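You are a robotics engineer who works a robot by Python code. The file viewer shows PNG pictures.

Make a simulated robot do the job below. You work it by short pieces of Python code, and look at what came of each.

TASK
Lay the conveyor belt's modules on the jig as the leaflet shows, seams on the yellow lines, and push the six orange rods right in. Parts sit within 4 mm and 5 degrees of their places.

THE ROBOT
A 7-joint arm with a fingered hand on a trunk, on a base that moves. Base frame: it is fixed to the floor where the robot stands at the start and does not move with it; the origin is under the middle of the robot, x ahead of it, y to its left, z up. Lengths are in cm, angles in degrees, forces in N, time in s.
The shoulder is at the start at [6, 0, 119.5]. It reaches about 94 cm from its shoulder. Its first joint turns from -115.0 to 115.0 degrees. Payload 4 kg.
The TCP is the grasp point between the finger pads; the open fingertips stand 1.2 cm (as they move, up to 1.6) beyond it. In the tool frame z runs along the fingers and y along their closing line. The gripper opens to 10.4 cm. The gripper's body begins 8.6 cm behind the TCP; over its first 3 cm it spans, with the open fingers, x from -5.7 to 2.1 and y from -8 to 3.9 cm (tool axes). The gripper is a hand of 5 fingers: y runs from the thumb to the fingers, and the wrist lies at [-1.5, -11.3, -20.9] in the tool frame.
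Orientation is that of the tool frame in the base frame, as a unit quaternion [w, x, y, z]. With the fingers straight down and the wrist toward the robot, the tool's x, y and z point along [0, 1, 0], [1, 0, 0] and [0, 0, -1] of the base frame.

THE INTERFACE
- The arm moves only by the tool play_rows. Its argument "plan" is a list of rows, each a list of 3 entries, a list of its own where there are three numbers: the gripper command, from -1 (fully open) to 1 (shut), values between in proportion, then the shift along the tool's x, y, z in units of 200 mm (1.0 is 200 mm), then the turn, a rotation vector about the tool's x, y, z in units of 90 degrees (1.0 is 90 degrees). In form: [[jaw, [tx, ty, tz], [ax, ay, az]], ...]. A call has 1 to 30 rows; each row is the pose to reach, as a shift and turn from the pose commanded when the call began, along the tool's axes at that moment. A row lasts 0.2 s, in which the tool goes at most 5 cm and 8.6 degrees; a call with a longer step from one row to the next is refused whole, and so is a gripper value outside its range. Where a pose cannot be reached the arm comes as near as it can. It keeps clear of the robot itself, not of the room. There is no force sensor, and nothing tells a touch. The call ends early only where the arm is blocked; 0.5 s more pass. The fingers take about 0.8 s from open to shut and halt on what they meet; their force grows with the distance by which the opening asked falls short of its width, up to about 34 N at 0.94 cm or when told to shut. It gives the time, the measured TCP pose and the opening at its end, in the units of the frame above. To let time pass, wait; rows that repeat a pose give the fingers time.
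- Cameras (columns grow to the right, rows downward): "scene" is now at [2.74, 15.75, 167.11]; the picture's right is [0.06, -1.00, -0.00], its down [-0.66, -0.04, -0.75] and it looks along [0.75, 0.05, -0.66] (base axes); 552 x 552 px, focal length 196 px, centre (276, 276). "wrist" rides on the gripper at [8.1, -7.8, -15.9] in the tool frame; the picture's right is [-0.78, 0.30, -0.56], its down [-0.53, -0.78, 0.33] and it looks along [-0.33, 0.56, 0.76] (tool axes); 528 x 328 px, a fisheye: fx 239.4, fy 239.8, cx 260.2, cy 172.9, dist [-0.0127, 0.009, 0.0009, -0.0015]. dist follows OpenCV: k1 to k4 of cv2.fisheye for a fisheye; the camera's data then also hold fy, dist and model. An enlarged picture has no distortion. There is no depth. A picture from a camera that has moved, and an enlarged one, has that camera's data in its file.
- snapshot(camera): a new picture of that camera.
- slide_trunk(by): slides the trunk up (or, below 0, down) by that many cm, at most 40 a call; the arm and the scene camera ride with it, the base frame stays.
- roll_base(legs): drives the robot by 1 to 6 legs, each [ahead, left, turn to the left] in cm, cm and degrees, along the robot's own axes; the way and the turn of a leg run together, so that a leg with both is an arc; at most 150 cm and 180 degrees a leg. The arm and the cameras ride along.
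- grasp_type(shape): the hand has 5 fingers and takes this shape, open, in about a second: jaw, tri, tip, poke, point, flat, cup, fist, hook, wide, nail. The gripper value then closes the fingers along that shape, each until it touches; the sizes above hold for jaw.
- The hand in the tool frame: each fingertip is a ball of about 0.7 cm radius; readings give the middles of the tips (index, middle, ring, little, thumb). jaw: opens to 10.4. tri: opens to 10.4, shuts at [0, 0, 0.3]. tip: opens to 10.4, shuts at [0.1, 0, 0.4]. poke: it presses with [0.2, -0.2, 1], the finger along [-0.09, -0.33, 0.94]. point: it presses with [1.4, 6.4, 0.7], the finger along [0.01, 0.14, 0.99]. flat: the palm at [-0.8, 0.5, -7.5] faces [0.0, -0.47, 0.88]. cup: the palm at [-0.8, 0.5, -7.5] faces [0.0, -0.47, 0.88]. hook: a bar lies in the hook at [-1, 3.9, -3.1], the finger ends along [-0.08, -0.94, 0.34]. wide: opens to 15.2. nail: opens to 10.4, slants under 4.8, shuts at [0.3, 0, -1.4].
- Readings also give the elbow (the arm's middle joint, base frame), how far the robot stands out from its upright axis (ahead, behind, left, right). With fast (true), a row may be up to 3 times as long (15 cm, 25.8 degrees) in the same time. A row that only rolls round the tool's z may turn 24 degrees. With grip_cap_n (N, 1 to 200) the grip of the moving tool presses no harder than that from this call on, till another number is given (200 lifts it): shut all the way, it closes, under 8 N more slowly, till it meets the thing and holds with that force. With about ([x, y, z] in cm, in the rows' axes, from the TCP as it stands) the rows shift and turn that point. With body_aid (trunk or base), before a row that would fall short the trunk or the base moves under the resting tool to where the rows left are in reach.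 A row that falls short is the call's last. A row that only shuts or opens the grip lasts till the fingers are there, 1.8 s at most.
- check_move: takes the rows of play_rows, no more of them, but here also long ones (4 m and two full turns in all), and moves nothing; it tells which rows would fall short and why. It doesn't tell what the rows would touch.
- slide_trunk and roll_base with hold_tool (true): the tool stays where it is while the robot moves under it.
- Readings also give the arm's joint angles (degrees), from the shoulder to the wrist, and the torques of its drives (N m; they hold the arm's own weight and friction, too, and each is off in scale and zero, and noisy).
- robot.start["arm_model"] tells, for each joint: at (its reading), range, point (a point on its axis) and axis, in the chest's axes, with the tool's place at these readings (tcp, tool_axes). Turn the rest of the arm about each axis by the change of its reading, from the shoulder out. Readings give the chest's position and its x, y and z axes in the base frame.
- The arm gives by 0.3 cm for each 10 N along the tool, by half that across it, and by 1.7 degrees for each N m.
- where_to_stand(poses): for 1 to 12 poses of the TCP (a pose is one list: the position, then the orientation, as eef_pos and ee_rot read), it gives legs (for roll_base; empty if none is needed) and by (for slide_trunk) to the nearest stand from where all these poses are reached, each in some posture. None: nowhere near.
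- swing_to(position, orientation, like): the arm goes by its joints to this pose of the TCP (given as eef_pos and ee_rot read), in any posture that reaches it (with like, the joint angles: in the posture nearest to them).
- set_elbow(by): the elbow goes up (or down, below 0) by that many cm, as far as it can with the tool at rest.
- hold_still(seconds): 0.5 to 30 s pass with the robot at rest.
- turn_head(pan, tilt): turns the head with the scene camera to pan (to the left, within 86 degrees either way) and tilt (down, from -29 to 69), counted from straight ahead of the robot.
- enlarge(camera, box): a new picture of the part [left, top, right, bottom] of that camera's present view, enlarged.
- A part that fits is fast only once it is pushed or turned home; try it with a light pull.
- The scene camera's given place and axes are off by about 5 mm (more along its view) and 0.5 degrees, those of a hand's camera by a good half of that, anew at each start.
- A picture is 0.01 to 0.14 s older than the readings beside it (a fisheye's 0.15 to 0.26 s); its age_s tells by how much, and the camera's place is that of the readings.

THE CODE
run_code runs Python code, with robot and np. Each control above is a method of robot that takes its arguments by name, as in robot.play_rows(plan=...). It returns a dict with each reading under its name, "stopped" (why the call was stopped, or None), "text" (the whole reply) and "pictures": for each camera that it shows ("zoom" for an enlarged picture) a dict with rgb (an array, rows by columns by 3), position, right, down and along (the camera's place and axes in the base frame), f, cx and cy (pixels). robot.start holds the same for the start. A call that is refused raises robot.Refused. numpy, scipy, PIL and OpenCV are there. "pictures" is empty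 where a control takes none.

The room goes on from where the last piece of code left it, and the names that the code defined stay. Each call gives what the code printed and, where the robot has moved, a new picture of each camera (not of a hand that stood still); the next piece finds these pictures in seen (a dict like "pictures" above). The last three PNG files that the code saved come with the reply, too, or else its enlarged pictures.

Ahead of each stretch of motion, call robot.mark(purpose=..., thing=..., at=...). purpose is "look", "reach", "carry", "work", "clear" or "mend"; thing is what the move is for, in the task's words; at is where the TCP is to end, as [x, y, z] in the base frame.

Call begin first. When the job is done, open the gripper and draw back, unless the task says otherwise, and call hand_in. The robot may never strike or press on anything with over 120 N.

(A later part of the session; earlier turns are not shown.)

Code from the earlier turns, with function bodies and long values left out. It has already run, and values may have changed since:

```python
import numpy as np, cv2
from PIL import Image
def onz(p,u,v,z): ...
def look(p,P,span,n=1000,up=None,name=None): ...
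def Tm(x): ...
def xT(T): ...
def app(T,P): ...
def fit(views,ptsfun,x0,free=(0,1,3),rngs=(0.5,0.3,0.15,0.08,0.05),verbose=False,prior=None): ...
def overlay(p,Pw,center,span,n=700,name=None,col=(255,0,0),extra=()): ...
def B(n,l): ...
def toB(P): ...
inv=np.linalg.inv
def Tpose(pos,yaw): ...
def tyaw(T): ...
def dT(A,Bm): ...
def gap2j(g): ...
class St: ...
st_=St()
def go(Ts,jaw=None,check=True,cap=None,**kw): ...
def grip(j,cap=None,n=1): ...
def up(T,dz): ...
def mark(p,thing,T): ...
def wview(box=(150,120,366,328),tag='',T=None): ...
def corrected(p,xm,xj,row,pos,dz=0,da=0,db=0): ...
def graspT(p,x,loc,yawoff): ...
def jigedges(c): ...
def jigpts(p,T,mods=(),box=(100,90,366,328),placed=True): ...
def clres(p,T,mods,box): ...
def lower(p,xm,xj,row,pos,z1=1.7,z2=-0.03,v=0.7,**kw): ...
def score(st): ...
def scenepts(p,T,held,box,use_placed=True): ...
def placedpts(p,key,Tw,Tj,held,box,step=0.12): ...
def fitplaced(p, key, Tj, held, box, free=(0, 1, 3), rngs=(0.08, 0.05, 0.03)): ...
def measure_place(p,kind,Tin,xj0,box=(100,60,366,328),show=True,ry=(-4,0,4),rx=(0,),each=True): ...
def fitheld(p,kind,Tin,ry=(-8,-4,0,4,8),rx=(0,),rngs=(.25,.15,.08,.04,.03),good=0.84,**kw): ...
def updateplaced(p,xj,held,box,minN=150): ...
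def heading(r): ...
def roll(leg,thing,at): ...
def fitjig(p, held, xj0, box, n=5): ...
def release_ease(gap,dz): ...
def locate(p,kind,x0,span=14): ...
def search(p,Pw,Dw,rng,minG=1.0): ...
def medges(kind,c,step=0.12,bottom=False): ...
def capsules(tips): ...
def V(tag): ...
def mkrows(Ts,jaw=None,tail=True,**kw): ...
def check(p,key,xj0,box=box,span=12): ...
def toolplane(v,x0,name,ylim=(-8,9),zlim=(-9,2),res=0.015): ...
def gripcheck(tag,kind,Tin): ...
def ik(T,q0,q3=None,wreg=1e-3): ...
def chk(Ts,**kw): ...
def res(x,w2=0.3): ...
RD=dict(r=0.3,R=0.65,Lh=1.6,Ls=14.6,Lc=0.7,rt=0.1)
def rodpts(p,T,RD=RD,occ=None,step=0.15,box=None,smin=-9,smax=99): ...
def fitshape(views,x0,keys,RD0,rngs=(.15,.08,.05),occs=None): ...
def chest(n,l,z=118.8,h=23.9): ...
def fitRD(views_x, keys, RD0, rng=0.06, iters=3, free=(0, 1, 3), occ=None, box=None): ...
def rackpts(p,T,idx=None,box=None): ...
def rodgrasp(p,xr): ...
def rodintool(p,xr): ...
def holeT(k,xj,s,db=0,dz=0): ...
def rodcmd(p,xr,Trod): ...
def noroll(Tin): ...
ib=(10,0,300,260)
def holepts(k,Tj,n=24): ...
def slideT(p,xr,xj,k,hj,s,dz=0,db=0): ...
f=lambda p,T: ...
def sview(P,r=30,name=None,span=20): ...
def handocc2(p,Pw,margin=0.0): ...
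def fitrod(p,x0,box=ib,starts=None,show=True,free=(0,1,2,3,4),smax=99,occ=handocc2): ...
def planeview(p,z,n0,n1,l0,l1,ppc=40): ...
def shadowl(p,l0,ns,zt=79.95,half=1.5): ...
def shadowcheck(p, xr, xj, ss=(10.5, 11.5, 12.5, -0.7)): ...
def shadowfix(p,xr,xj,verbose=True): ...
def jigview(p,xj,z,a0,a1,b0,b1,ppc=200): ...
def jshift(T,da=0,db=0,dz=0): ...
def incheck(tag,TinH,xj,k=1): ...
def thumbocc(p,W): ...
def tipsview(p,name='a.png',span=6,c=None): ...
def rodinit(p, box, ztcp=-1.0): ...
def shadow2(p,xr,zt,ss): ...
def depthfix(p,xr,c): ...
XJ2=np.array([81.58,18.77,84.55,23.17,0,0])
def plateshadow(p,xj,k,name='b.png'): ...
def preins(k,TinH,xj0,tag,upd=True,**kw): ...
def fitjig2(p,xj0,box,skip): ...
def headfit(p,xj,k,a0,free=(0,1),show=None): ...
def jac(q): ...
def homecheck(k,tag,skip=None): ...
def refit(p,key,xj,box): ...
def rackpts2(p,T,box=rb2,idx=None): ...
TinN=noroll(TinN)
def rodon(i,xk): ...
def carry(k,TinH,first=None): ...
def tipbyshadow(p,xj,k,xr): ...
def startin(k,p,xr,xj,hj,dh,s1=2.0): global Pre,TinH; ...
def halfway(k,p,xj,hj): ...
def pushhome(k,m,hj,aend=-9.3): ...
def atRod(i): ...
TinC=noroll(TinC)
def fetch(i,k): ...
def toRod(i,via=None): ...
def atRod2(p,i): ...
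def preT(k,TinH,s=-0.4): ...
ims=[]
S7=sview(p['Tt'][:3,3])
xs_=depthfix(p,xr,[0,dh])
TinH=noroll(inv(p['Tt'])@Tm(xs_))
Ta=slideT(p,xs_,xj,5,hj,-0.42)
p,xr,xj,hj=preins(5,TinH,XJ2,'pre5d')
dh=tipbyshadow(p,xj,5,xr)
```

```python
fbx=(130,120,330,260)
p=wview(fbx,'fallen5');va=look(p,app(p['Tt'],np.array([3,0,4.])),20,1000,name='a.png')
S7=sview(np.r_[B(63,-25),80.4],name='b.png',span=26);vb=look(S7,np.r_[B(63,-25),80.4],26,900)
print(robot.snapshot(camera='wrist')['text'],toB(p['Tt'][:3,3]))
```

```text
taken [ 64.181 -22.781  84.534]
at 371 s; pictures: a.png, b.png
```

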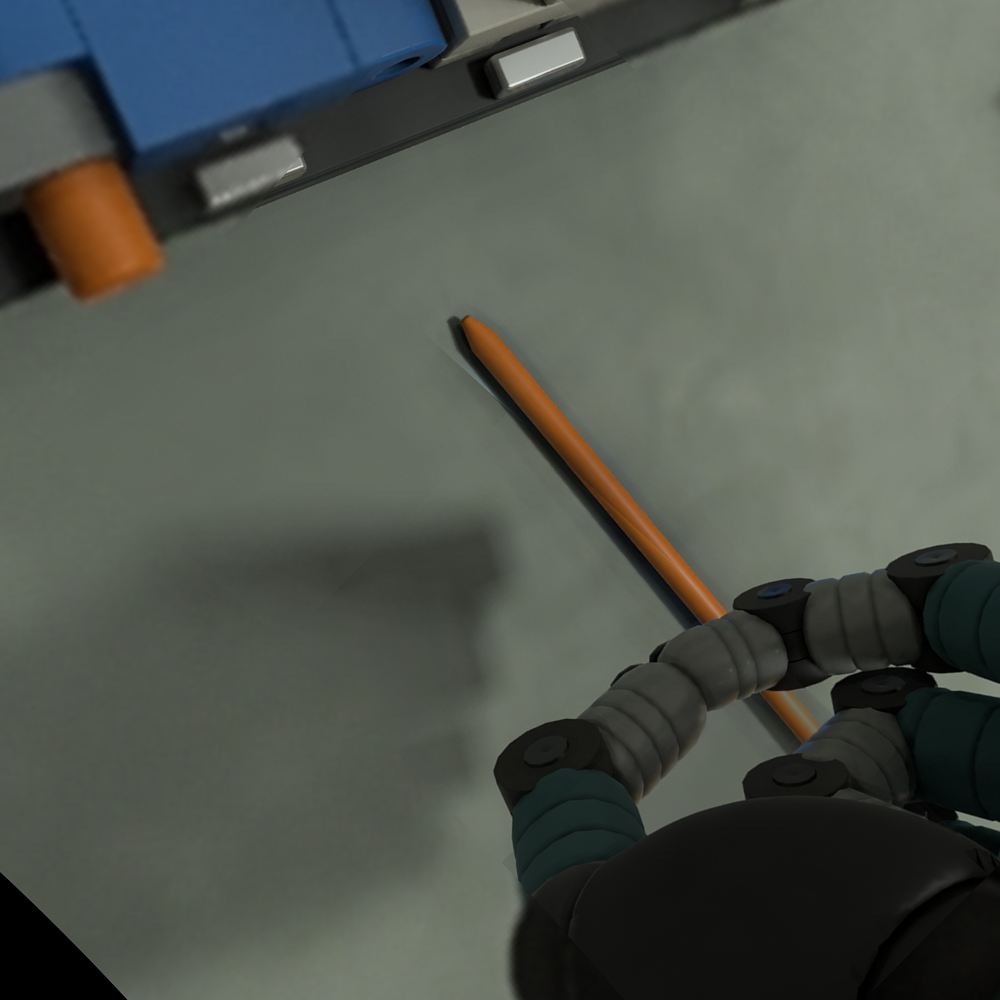

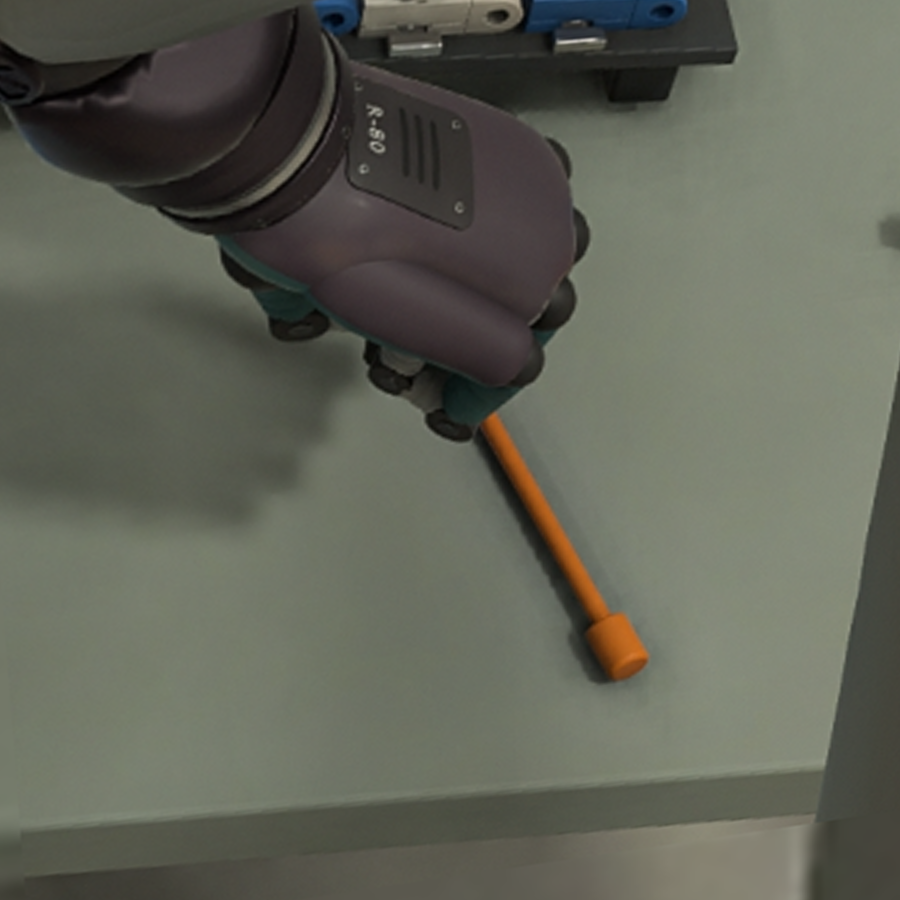

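```python
tip=onz(va,466,318,80.25);nk=onz(vb,603,622,80.57);d=(tip-nk);print(np.linalg.norm(d));d/=np.linalg.norm(d)
x0=np.r_[tip-d*RD['Ls'],np.degrees(np.arctan2(d[1],d[0])),1.38,0]
xr,st=fit([p],lambda p,T:rodpts(p,T,RD,occ=thumbocc,box=fbx,smin=6),x0,free=(0,1,3),rngs=(.12,.08,.05));print(st,toB(xr[:3]),xr[3]-23.4,x0[3]-23.4)
def tablegrasp(xr,z):
    x=xr.copy();x[4:]=0;x[:3]=app(Tm(xr),np.array([4.8,0,0]));T=Tm(x)@Tm([-4.8,0,0,0])@inv(TinN);T[2,3]=z;return T
Th=tablegrasp(xr,80.5);mark('mend','orange rod',up(Th,-1.4))
go([up(Th,1.5),Th],jaw=gap2j(1.6),v=1.5,w=5,blend=0.8,jspan=(0,0.3),cap=4)
p=wview(fbx,'hover5t');print(p['tips'][[0,4]].tolist())
xr,st=fit([p],lambda p,T:rodpts(p,T,RD,occ=handocc2,box=fbx),xr,free=(0,1,3),rngs=(.2,.12,.08,.05));print(st,rodintool(p,xr))
overlay(p,app(Tm(xr),rodpts(p,Tm(xr),RD,occ=handocc2,box=fbx)[0]),app(p['Tt'],np.array([4,0,0.])),16,900,'a.png');
```

```text
14.518265091602219
['129/129 in, mad 0.36px'] [ 56.871 -28.481  80.574] 17.114184355416022 17.15187886798561
rows 8 t 373.1 stopped None read-cmd [-0.01 -0.07 -0.14  0.33  0.1   0.42] gap 1.58 q [18.1, 66.8, 25.7, 101.2, -93.5, 57.5, 155.6]
[[0.29, 1.61, -1.31], [0.37, -1.63, -1.49]]
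['132/132 in, mad 0.65px'] neck x -4.37 | at TCP y -0.11 z -0.04 | yaw -6.75 pitch(+tip down) 1.52 | tip [10.21 -1.32  0.24]
at 373 s; pictures: scene, wrist, a.png
```

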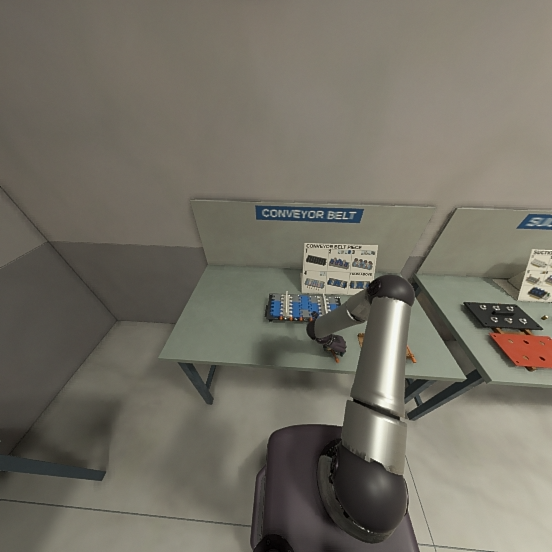

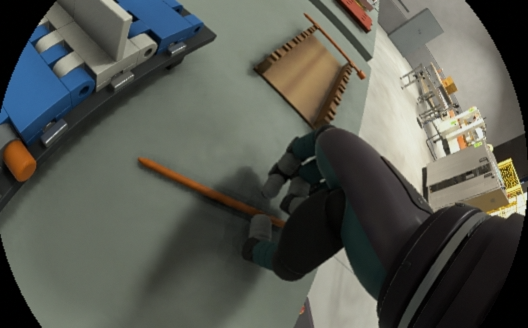

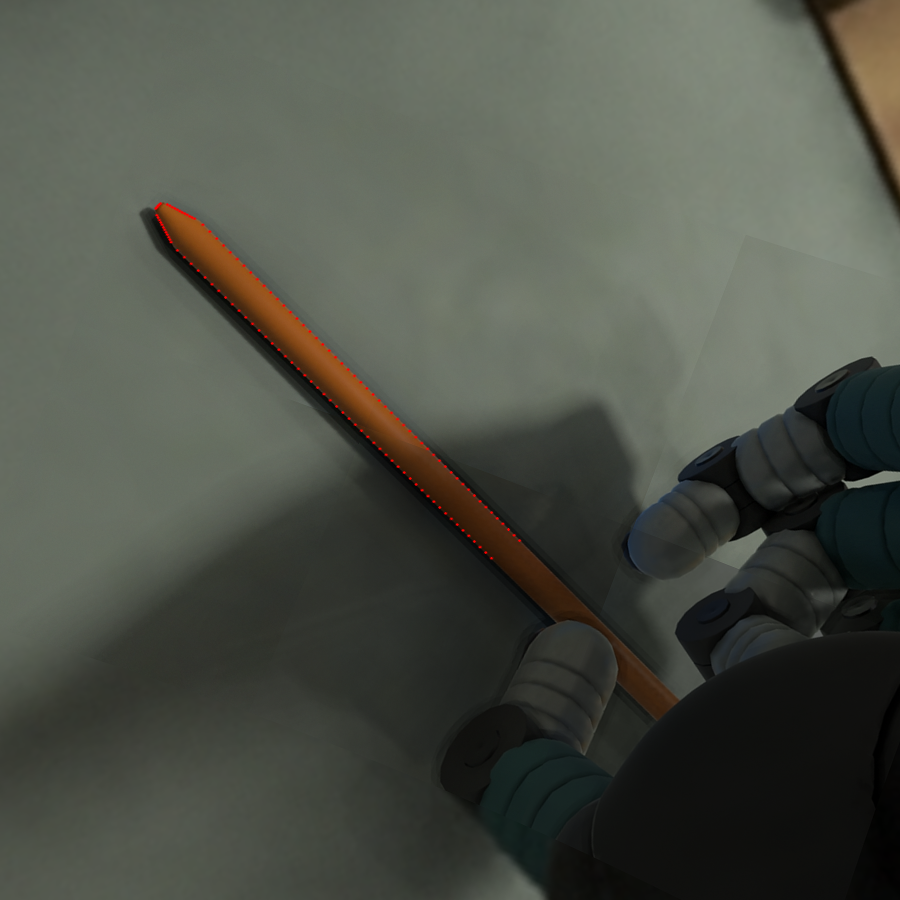

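```python
Tg=st_.T.copy();Tg[:3,3]+=Tg[:3,:3]@np.array([0.12,0.0,0]);Tg[2,3]=79.1
go(Tg,v=0.7,tail=False)
grip(1,cap=5,n=1)
TinC2=TinC@Tm([4.8,0,0.05,1.0,-0.5,0])@Tm([-4.8,0,0,0])
Tp=preT(5,TinC2,-0.3);Ta=preT(5,TinC2,-2.0);mark('carry','orange rod',Tp)
go([up(st_.T,1.8),Ta,Tp],v=1.3,blend=0.6,vend=0.3,acc=0.7)
p,xr,xj,hj=preins(5,TinC2,XJ2,'pre5e');dh=tipbyshadow(p,xj,5,xr)
```

```text
rows 3 t 374.1 stopped None read-cmd [ 0.01 -0.22  0.14  0.25 -0.04  0.31] gap 1.66 q [17.5, 68.6, 24.9, 100.0, -94.3, 57.2, 156.6]
rows 1 t 374.9 stopped None read-cmd [ 0.07 -0.32  0.11  0.18 -0.19  0.31] gap 0.64 q [17.4, 68.5, 24.8, 100.0, -94.3, 57.2, 156.6]
tips [[0.39, 0.82, -1.37], [-0.78, -0.35, -4.73], [-2.5, -0.72, -5.46], [-3.58, -0.83, -6.21], [0.34, -1.05, -1.44]]
rows 10 t 377.2 stopped None read-cmd [-0.04 -0.12  0.    0.19 -0.21  0.42] gap 0.15 q [14.2, 67.3, 32.5, 89.1, -74.5, 71.4, 154.1]
[[0.41, 0.6, -1.43], [0.22, -1.01, -1.57]]
rod neck x -4.37 | at TCP y -0.06 z -1.23 | yaw -10.53 pitch(+tip down) -0.48 | tip [10.08 -1.93 -1.31] ['244/244 in, mad 0.09px']
jig [81.661 18.837 84.622 22.915  0.157  0.017] ['496/766 in, mad 0.79px']
   (6, 'Lb') [-0.07 -0.05  0.    0.31] ['157/205 in, mad 0.47px']
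   (6, 'Sf') [-0.03 -0.02  0.    0.17] ['279/338 in, mad 0.59px']
   (5, 'Lf') [ 0.02 -0.07  0.    0.28] ['307/414 in, mad 0.84px']
hole [-7.46 -7.56  0.8 ] tip-hole [-0.57  0.61 -0.03] rod yaw,pitch [4.41 0.16]
table shadow [[0.6, -0.45, 61.69], [1.2, -0.62, 32.27], [1.8, 0.03, 19.65], [9.5, 0.28, 65.91], [10.5, 0.25, 68.67], [11.5, 0.25, 67.26], [12.5, 0.22, 68.14]]
camera in jig [-9.16 -0.78 15.43] view slope 0.459 light slope 0.476
plate shadow rows 68 sd 0.006 tip b -6.97 z 0.73 (fit z 0.77)
at 377 s; pictures: scene, wrist, a.png, b.png
```

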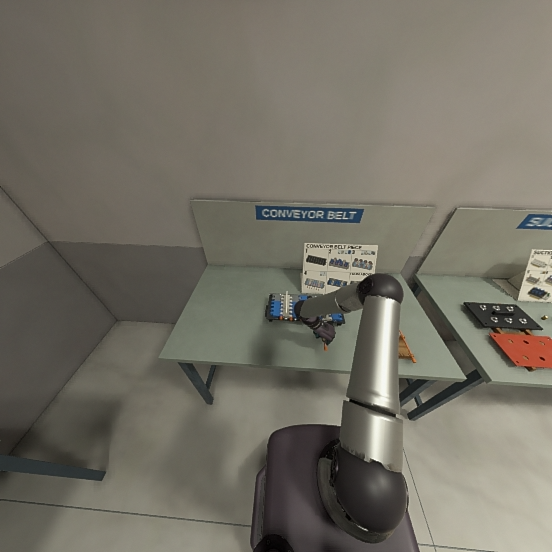

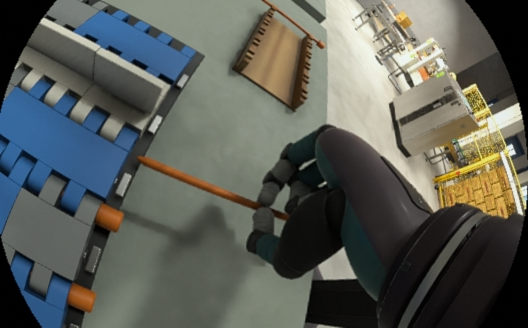

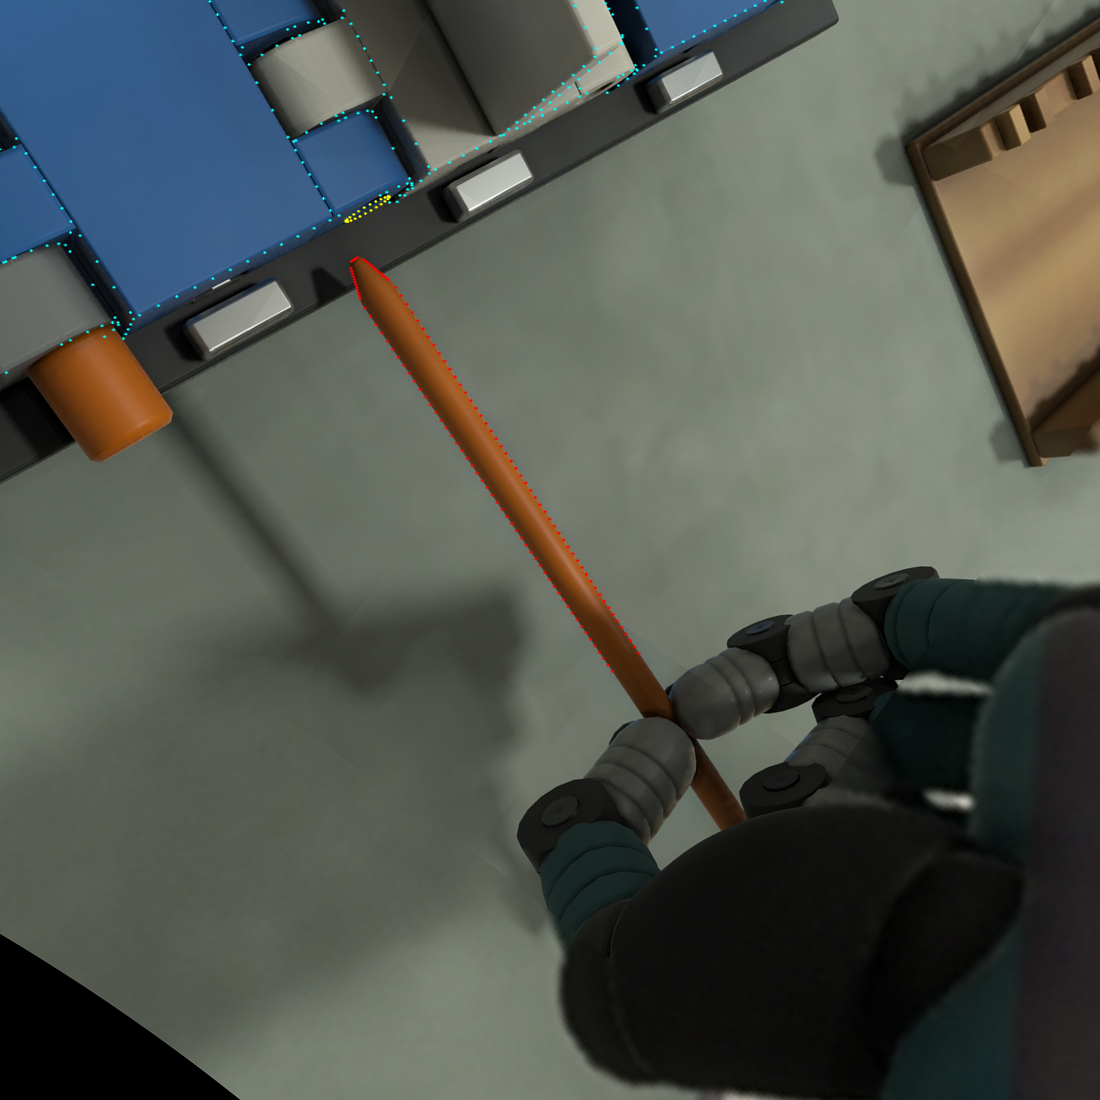

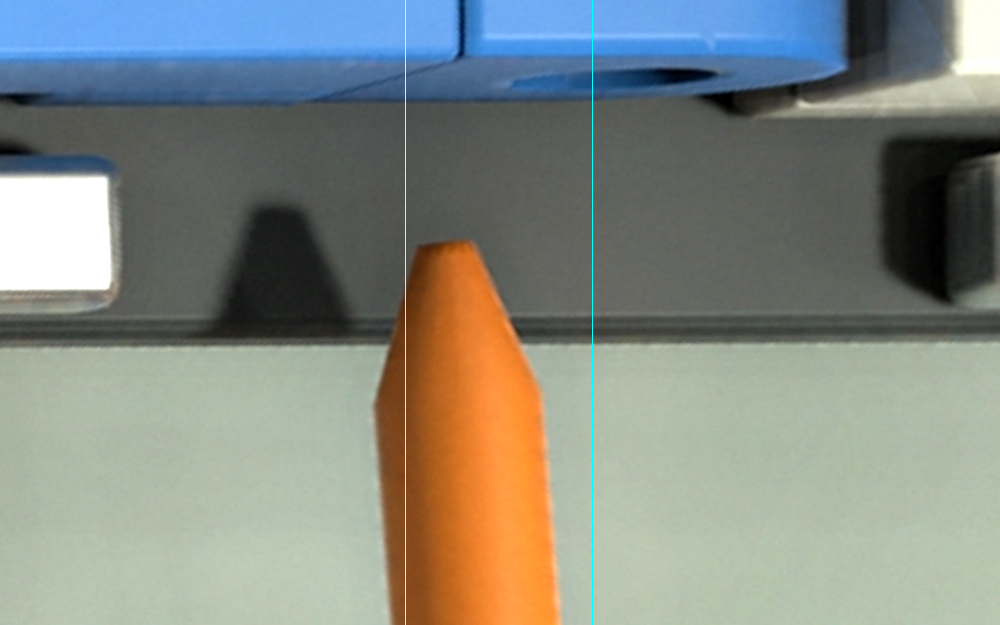

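```python
xs_=depthfix(p,xr,[0,dh]);TinH=noroll(inv(p['Tt'])@Tm(xs_))
Ta=slideT(p,xs_,xj,5,hj,-0.4);print(dT(st_.T,Ta))
go(Ta,v=0.5,w=2.5)
p,xr,xj,hj=preins(5,TinH,XJ2,'pre5f');dh=tipbyshadow(p,xj,5,xr)
```

```text
[ 0.012  0.218  0.044 -0.073 -0.215 -4.408]
rows 3 t 378.1 stopped None read-cmd [-0.08  0.03 -0.12  0.21  0.09  0.44] gap 0.15 q [13.7, 68.1, 32.6, 86.9, -71.6, 73.2, 155.5]
[[0.41, 0.6, -1.43], [0.22, -1.01, -1.57]]
rod neck x -4.36 | at TCP y -0.05 z -1.20 | yaw -10.68 pitch(+tip down) -0.82 | tip [10.08 -1.95 -1.35] ['244/244 in, mad 0.08px']
jig [81.857 18.667 84.579 21.814  0.254  0.069] ['548/769 in, mad 0.76px']
   (6, 'Lb') [-0.08 -0.06  0.    0.24] ['161/214 in, mad 0.32px']
   (6, 'Sf') [-0.03 -0.02  0.    0.14] ['298/346 in, mad 0.75px']
   (5, 'Lf') [ 0.01 -0.07  0.    0.11] ['301/409 in, mad 0.91px']
hole [-7.46 -7.56  0.8 ] tip-hole [-0.4   0.2   0.01] rod yaw,pitch [ 1.26 -0.16]
table shadow [[0.6, -0.52, 64.28], [1.2, -0.66, 43.53], [1.8, 0.17, 14.07], [9.5, 0.25, 63.65], [10.5, 0.22, 64.67], [11.5, 0.22, 64.15], [12.5, 0.19, 67.07]]
camera in jig [-8.63 -1.15 15.42] view slope 0.435 light slope 0.476
plate shadow rows 111 sd 0.003 tip b -7.39 z 0.74 (fit z 0.81)
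at 378 s; pictures: scene, wrist, a.png, b.png
```

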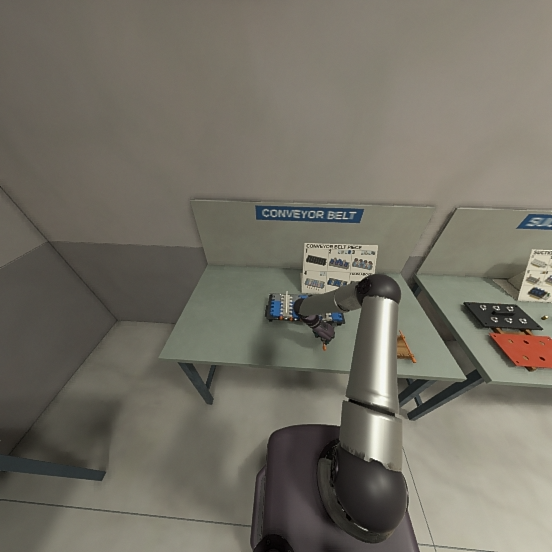

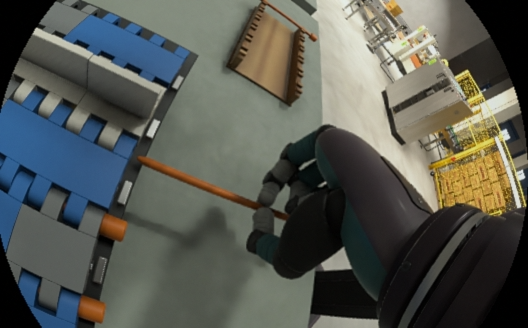

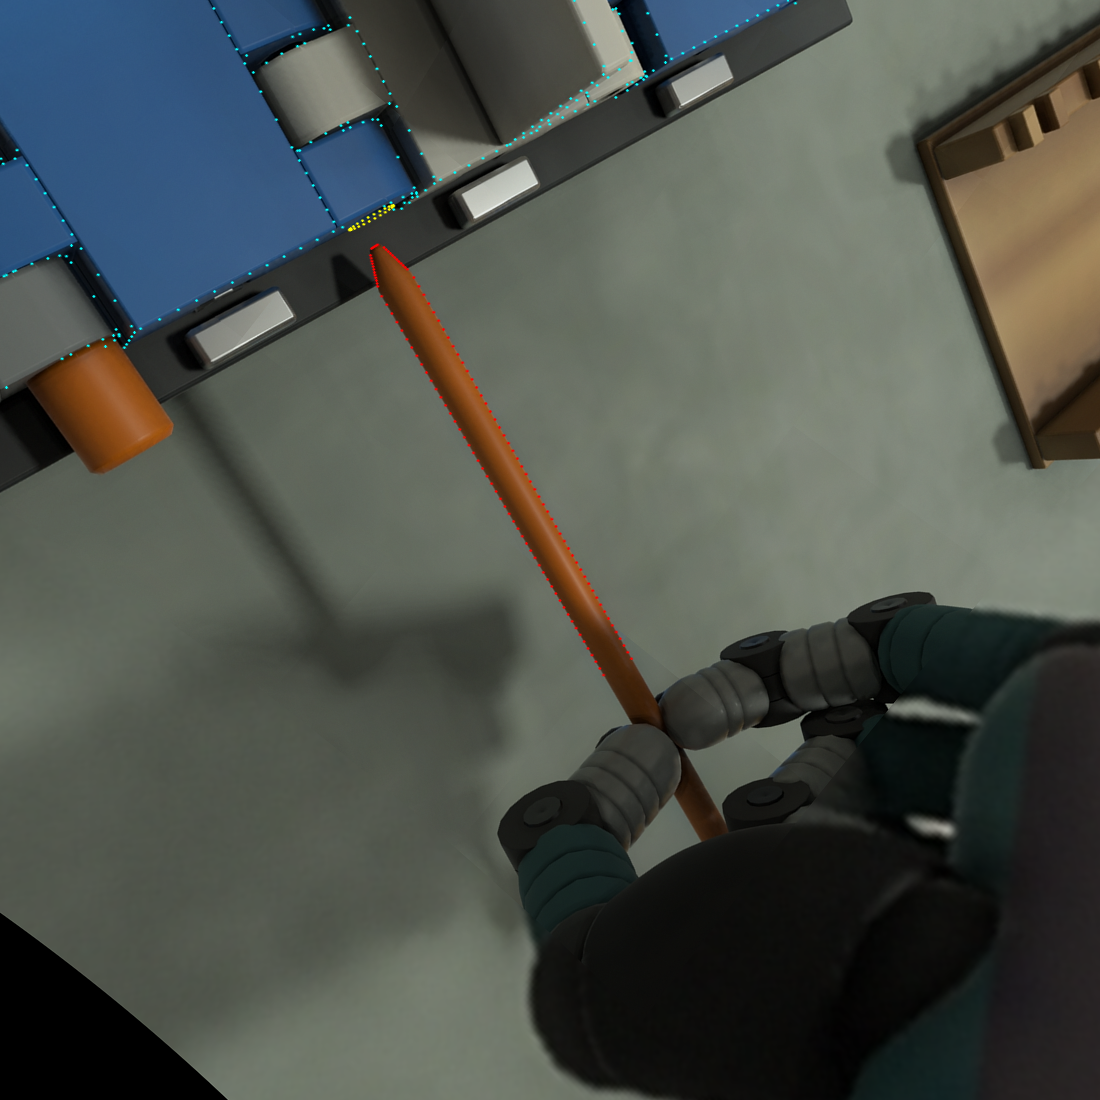

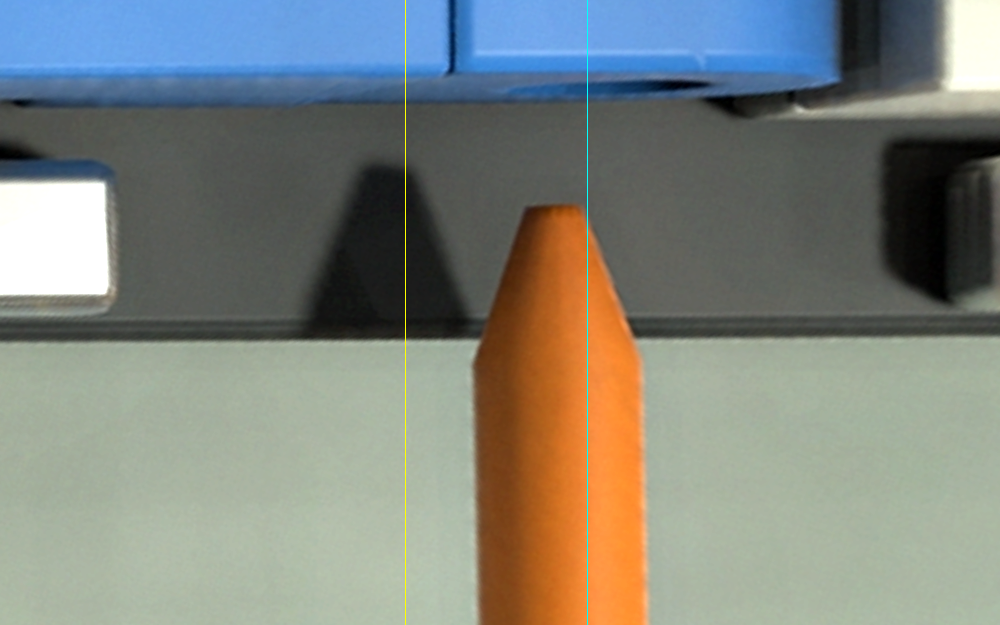

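```python
TinH=noroll(inv(p['Tt'])@Tm(depthfix(p,xr,[0,dh])))
mark('work','orange rod',jshift(st_.T,8))
go([jshift(st_.T,0.1,0.02,0.05),jshift(st_.T,2.4,0.02,0.05)],v=0.6,blend=0.05)
p,xj,S7=incheck('in5',TinH,XJ2,5)
```

```text
rows 7 t 379.6 stopped None read-cmd [-0.32 -0.16 -0.11  0.08  0.2   0.44] gap 0.0 q [12.6, 69.7, 32.2, 81.6, -70.6, 74.4, 152.1]
[[ 0.39  0.75 -1.21]
 [-0.78 -0.26 -5.72]
 [ 0.23 -0.85 -1.46]]
jig [81.788 18.921 84.557 22.864  0.238 -0.135] ['525/958 in, mad 0.88px']
expected tip [-5.768 -7.521  0.78 ]
at 380 s; pictures: scene, wrist, a.png, c.png, b.png
```

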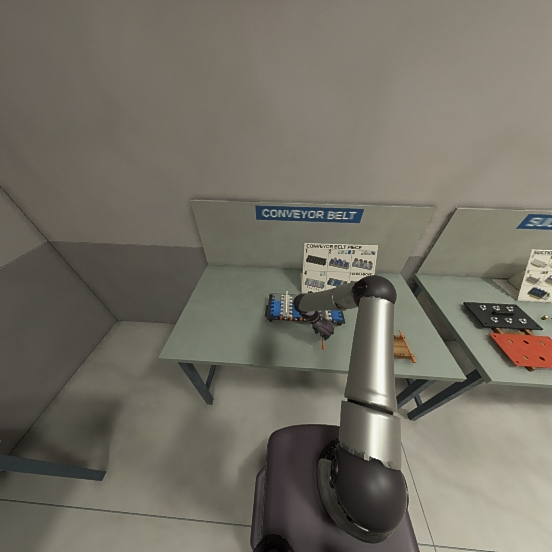

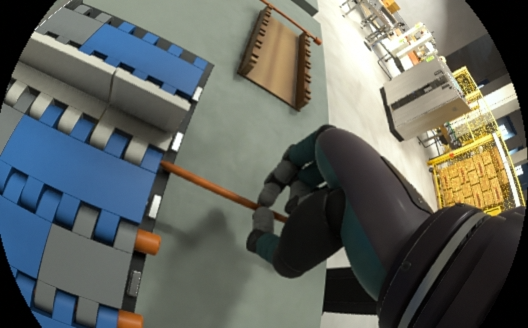

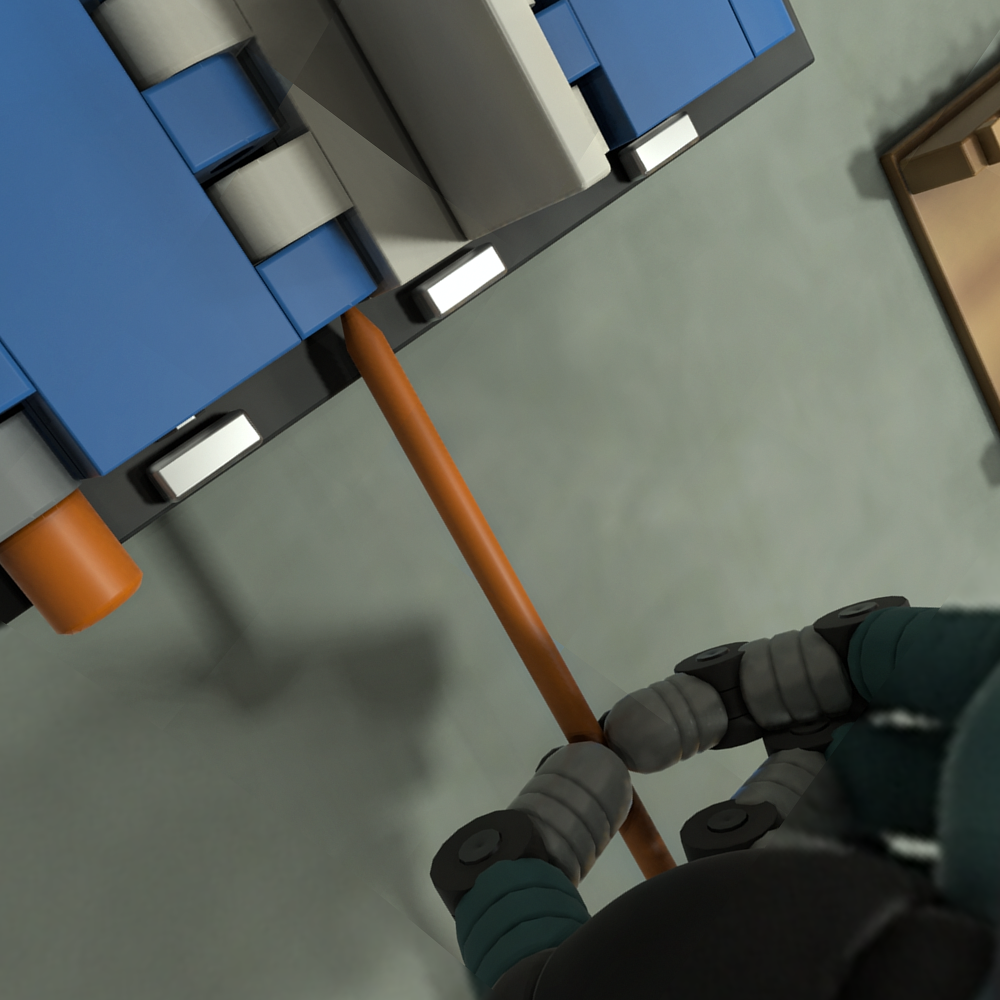

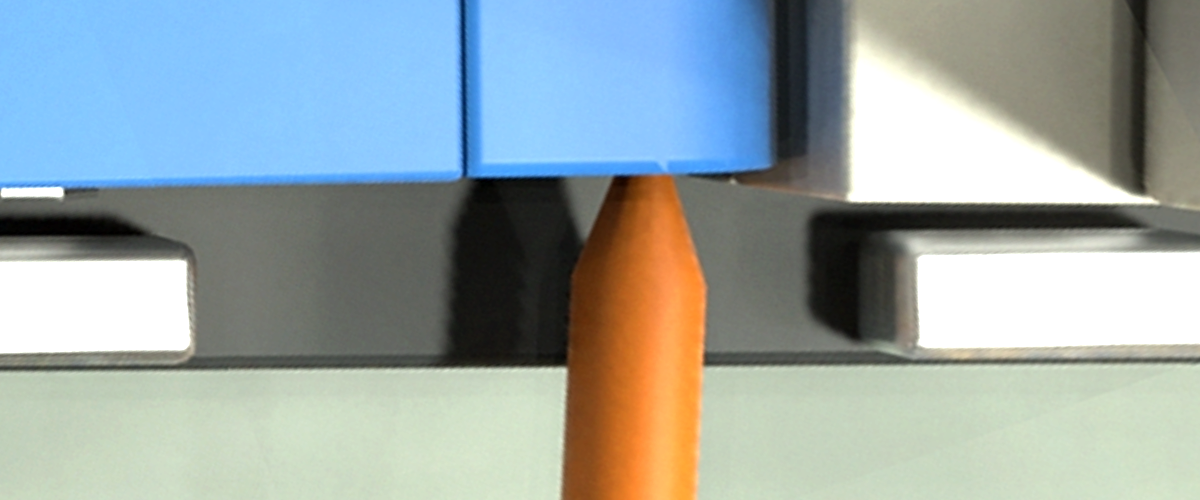

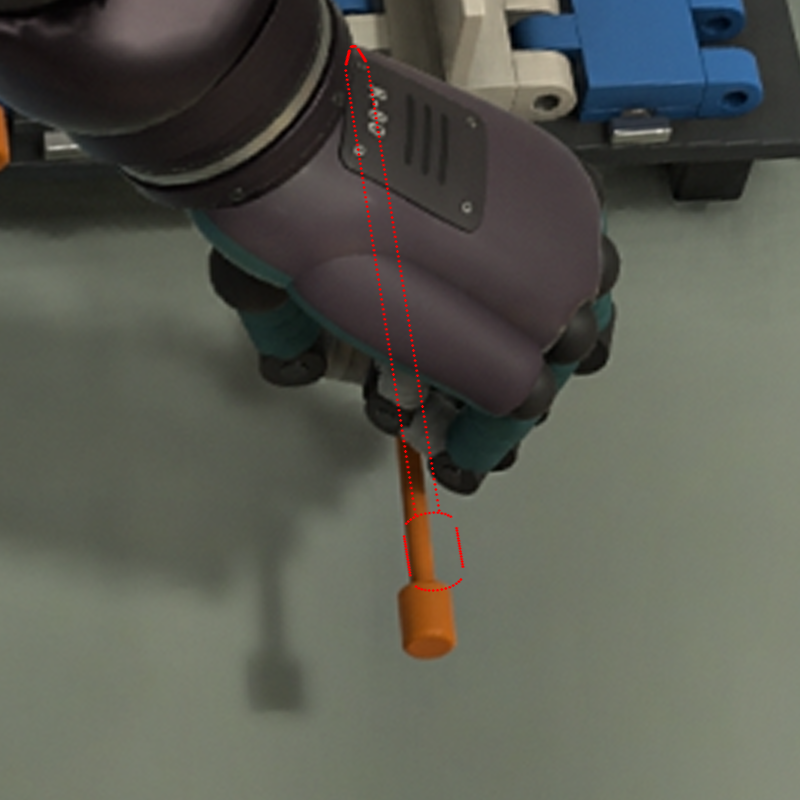

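```python
T0_=rodinit(p,ib,-1.1);xr=fitrod(p,xT(p['Tt']@T0_),ib,smax=14.5,show=False)
xj=fitjig2(p,XJ2,ib,[(5,'Lf')]);refit(p,(5,'Lf'),xj,ib);refit(p,(6,'Sf'),xj,ib)
hj=app(inv(Tm(xj)),holepts(5,Tm(xj))[1]);R_=inv(Tm(xj))@Tm(xr);print(hj,app(R_,np.array([RD['Ls'],0,0]))-hj,xT(R_))
ims=[]
for t in('pre5f','in5'):
    q_=V(t);v=look(q_,app(q_['Tt'],np.array([0.3,-0.2,-1.2])),4,550,up=q_['Tt'][:3,0]);ims.append(np.clip((v['rgb']/255.)**0.55*255*1.25,0,255).astype(np.uint8))
Image.fromarray(np.hstack(ims)).save('a.png');plateshadow(p,xj,5);
```

```text
rod neck x -5.82 | at TCP y -0.03 z -0.87 | yaw -8.23 pitch(+tip down) -2.19 | tip [ 8.71 -1.29 -1.21] ['191/191 in, mad 0.08px']
jig [81.788 18.921 84.56  22.863  0.241 -0.127] ['431/742 in, mad 0.90px']
   (5, 'Lf') [ 0.14 -0.03  0.    0.88] ['372/478 in, mad 0.87px']
   (6, 'Sf') [ 0.04 -0.04  0.   -0.56] ['207/292 in, mad 0.78px']
[-7.462 -7.561  0.8  ] [ 0.225 -0.335 -0.079] [-21.912  -7.324   0.37   -2.234  -1.37    0.145]
camera in jig [-6.39 -1.29 15.47] view slope 0.423 light slope 0.476
at 380 s; pictures: a.png, b.png
```

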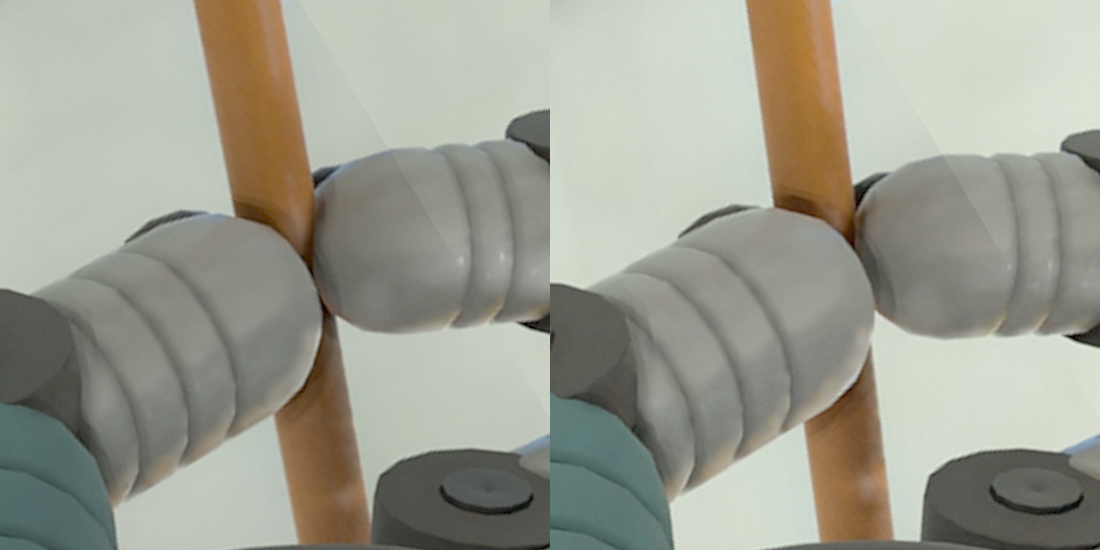

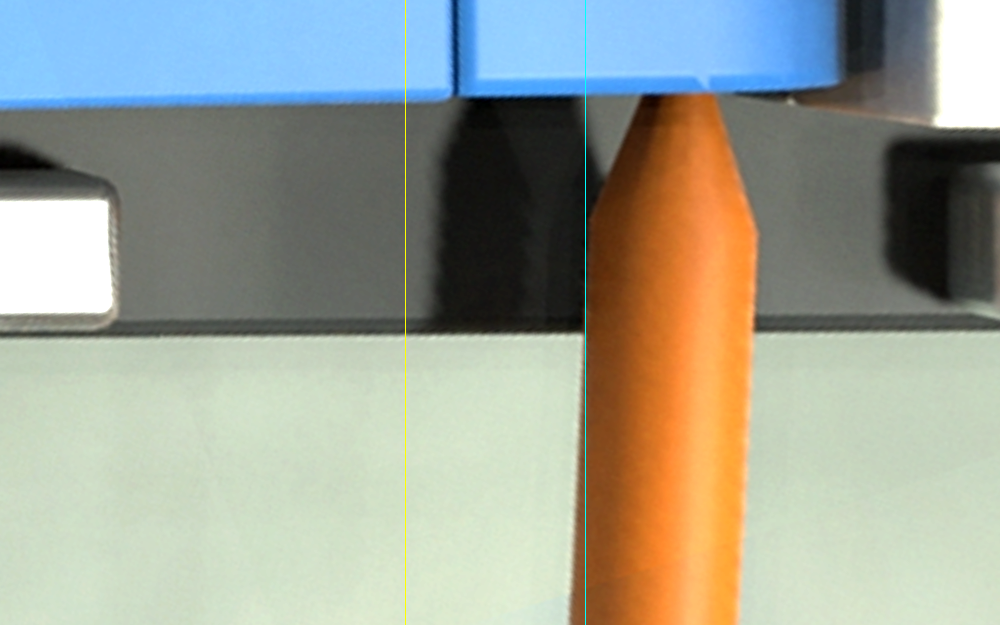

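```python
TinH=noroll(inv(p['Tt'])@Tm(xr))
Ta=jshift(st_.T,-0.35,0.3,0.15);mark('mend','orange rod',Ta)
go([jshift(st_.T,-0.3),Ta],v=0.3,blend=0.1)
p,xr,xj,hj=preins(5,TinH,XJ2,'pre5g',upd=False);dh=tipbyshadow(p,xj,5,xr)
```

```text
rows 4 t 380.7 stopped None read-cmd [-0.17 -0.14 -0.19  0.21  0.09  0.44] gap 0.0 q [12.4, 69.3, 32.3, 82.2, -70.4, 74.4, 152.7]
[[0.41, 0.63, -1.32], [0.26, -1.03, -1.49]]
rod neck x -6.03 | at TCP y -0.02 z -0.81 | yaw -1.46 pitch(+tip down) 0.54 | tip [ 8.65 -0.24 -0.73] ['205/205 in, mad 0.08px']
jig [81.454 18.901 84.757 22.793  0.445  0.483] ['494/958 in, mad 1.02px']
   (6, 'Lb') [-0.03 -0.04  0.   -0.55] ['223/313 in, mad 0.53px']
   (6, 'Sf') [-0.02 -0.03  0.   -0.41] ['152/284 in, mad 1.11px']
   (5, 'Sb') [-0.08  0.03  0.    0.33] ['52/61 in, mad 0.27px']
   (5, 'Lf') [ 0.   -0.04  0.    0.7 ] ['319/480 in, mad 0.69px']
hole [-7.46 -7.56  0.8 ] tip-hole [ 0.02 -1.19 -0.56] rod yaw,pitch [-8.93  0.95]
table shadow [[0.6, -0.7, 78.65], [1.2, -0.8, 83.51], [1.8, -0.87, 85.58], [9.5, 0.56, 51.09], [10.5, 0.52, 76.99], [11.5, 0.47, 78.25], [12.5, 0.86, 165.75]]
camera in jig [-6.45 -0.99 15.4 ] view slope 0.446 light slope 0.476
no plate shadow 0
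at 381 s; pictures: scene, wrist, a.png, b.png
```

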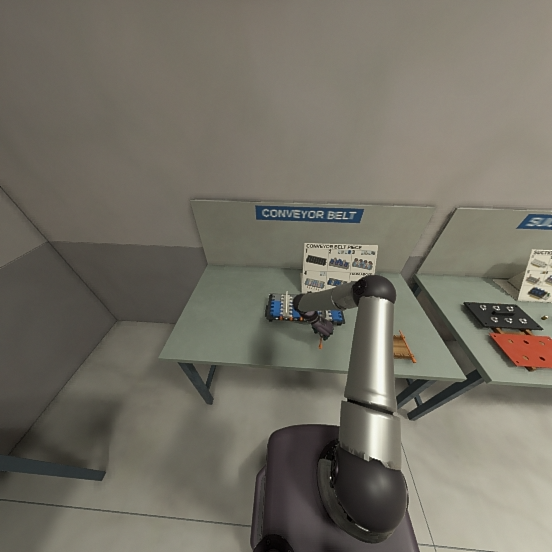

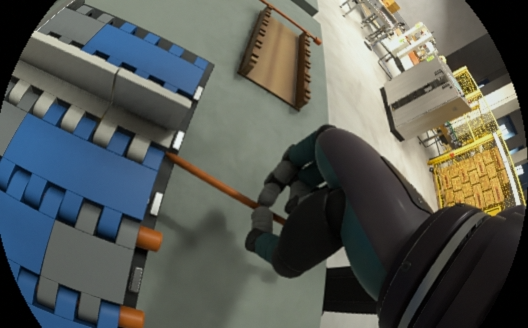

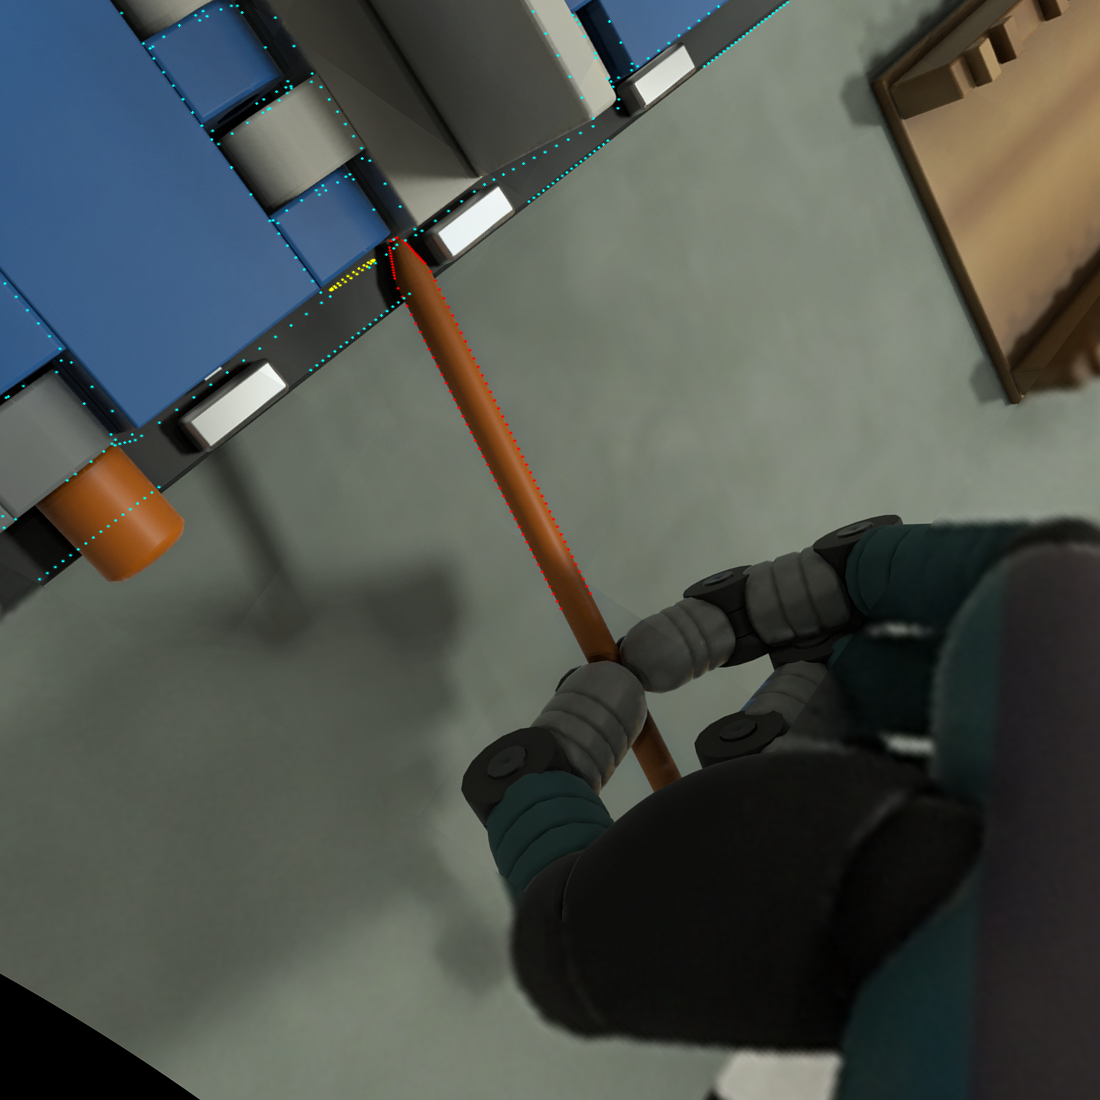

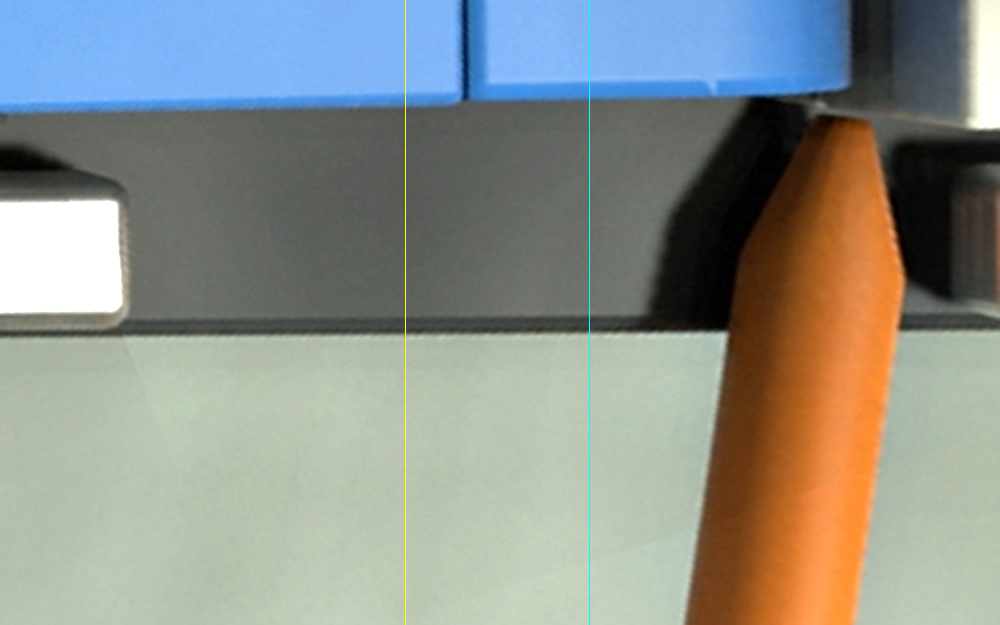

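```python
T0_=st_.T.copy();Td=jshift(T0_,-3.0);Td[2,3]=79.5
Td[:3,:3]=Tpose([0,0,0],tyaw(T0_))[:3,:3]
mark('mend','orange rod',Td)
go([jshift(T0_,-1.8,0,0.1),up(Td,1.2),Td],v=1.4,blend=0.5,vend=0.4,tail=False)
grip(gap2j(1.7),n=2)
p=wview(fbx,'laid5');print(p['tips'][[0,4]].tolist())
T0i=rodinit(p,fbx,-0.9);x0=xT(p['Tt']@T0i);x0[4:]=[1.38,0];x0[2]=80.57
va=look(p,app(p['Tt'],np.array([4,0,-1.])),16,900,name='a.png');print(toB(x0[:3]),x0[3]-23.4)
```

```text
rows 6 t 382.3 stopped None read-cmd [-0.14 -0.08  0.01  0.23  0.02  0.44] gap 0.02 q [12.1, 73.5, 30.3, 86.0, -74.9, 69.7, 160.4]
rows 2 t 383.9 stopped None read-cmd [-0.05 -0.08  0.    0.22  0.14  0.44] gap 1.75 q [12.1, 73.6, 30.2, 86.0, -74.9, 69.7, 160.3]
tips [[0.27, 1.52, -1.38], [-0.91, -0.34, -4.68], [-2.52, -0.71, -5.51], [-3.74, -0.79, -6.27], [0.28, -1.59, -1.44]]
[[0.27, 1.52, -1.38], [0.28, -1.59, -1.44]]
[ 57.328 -20.87   80.57 ] -12.555864702458623
at 384 s; pictures: scene, wrist, a.png
```

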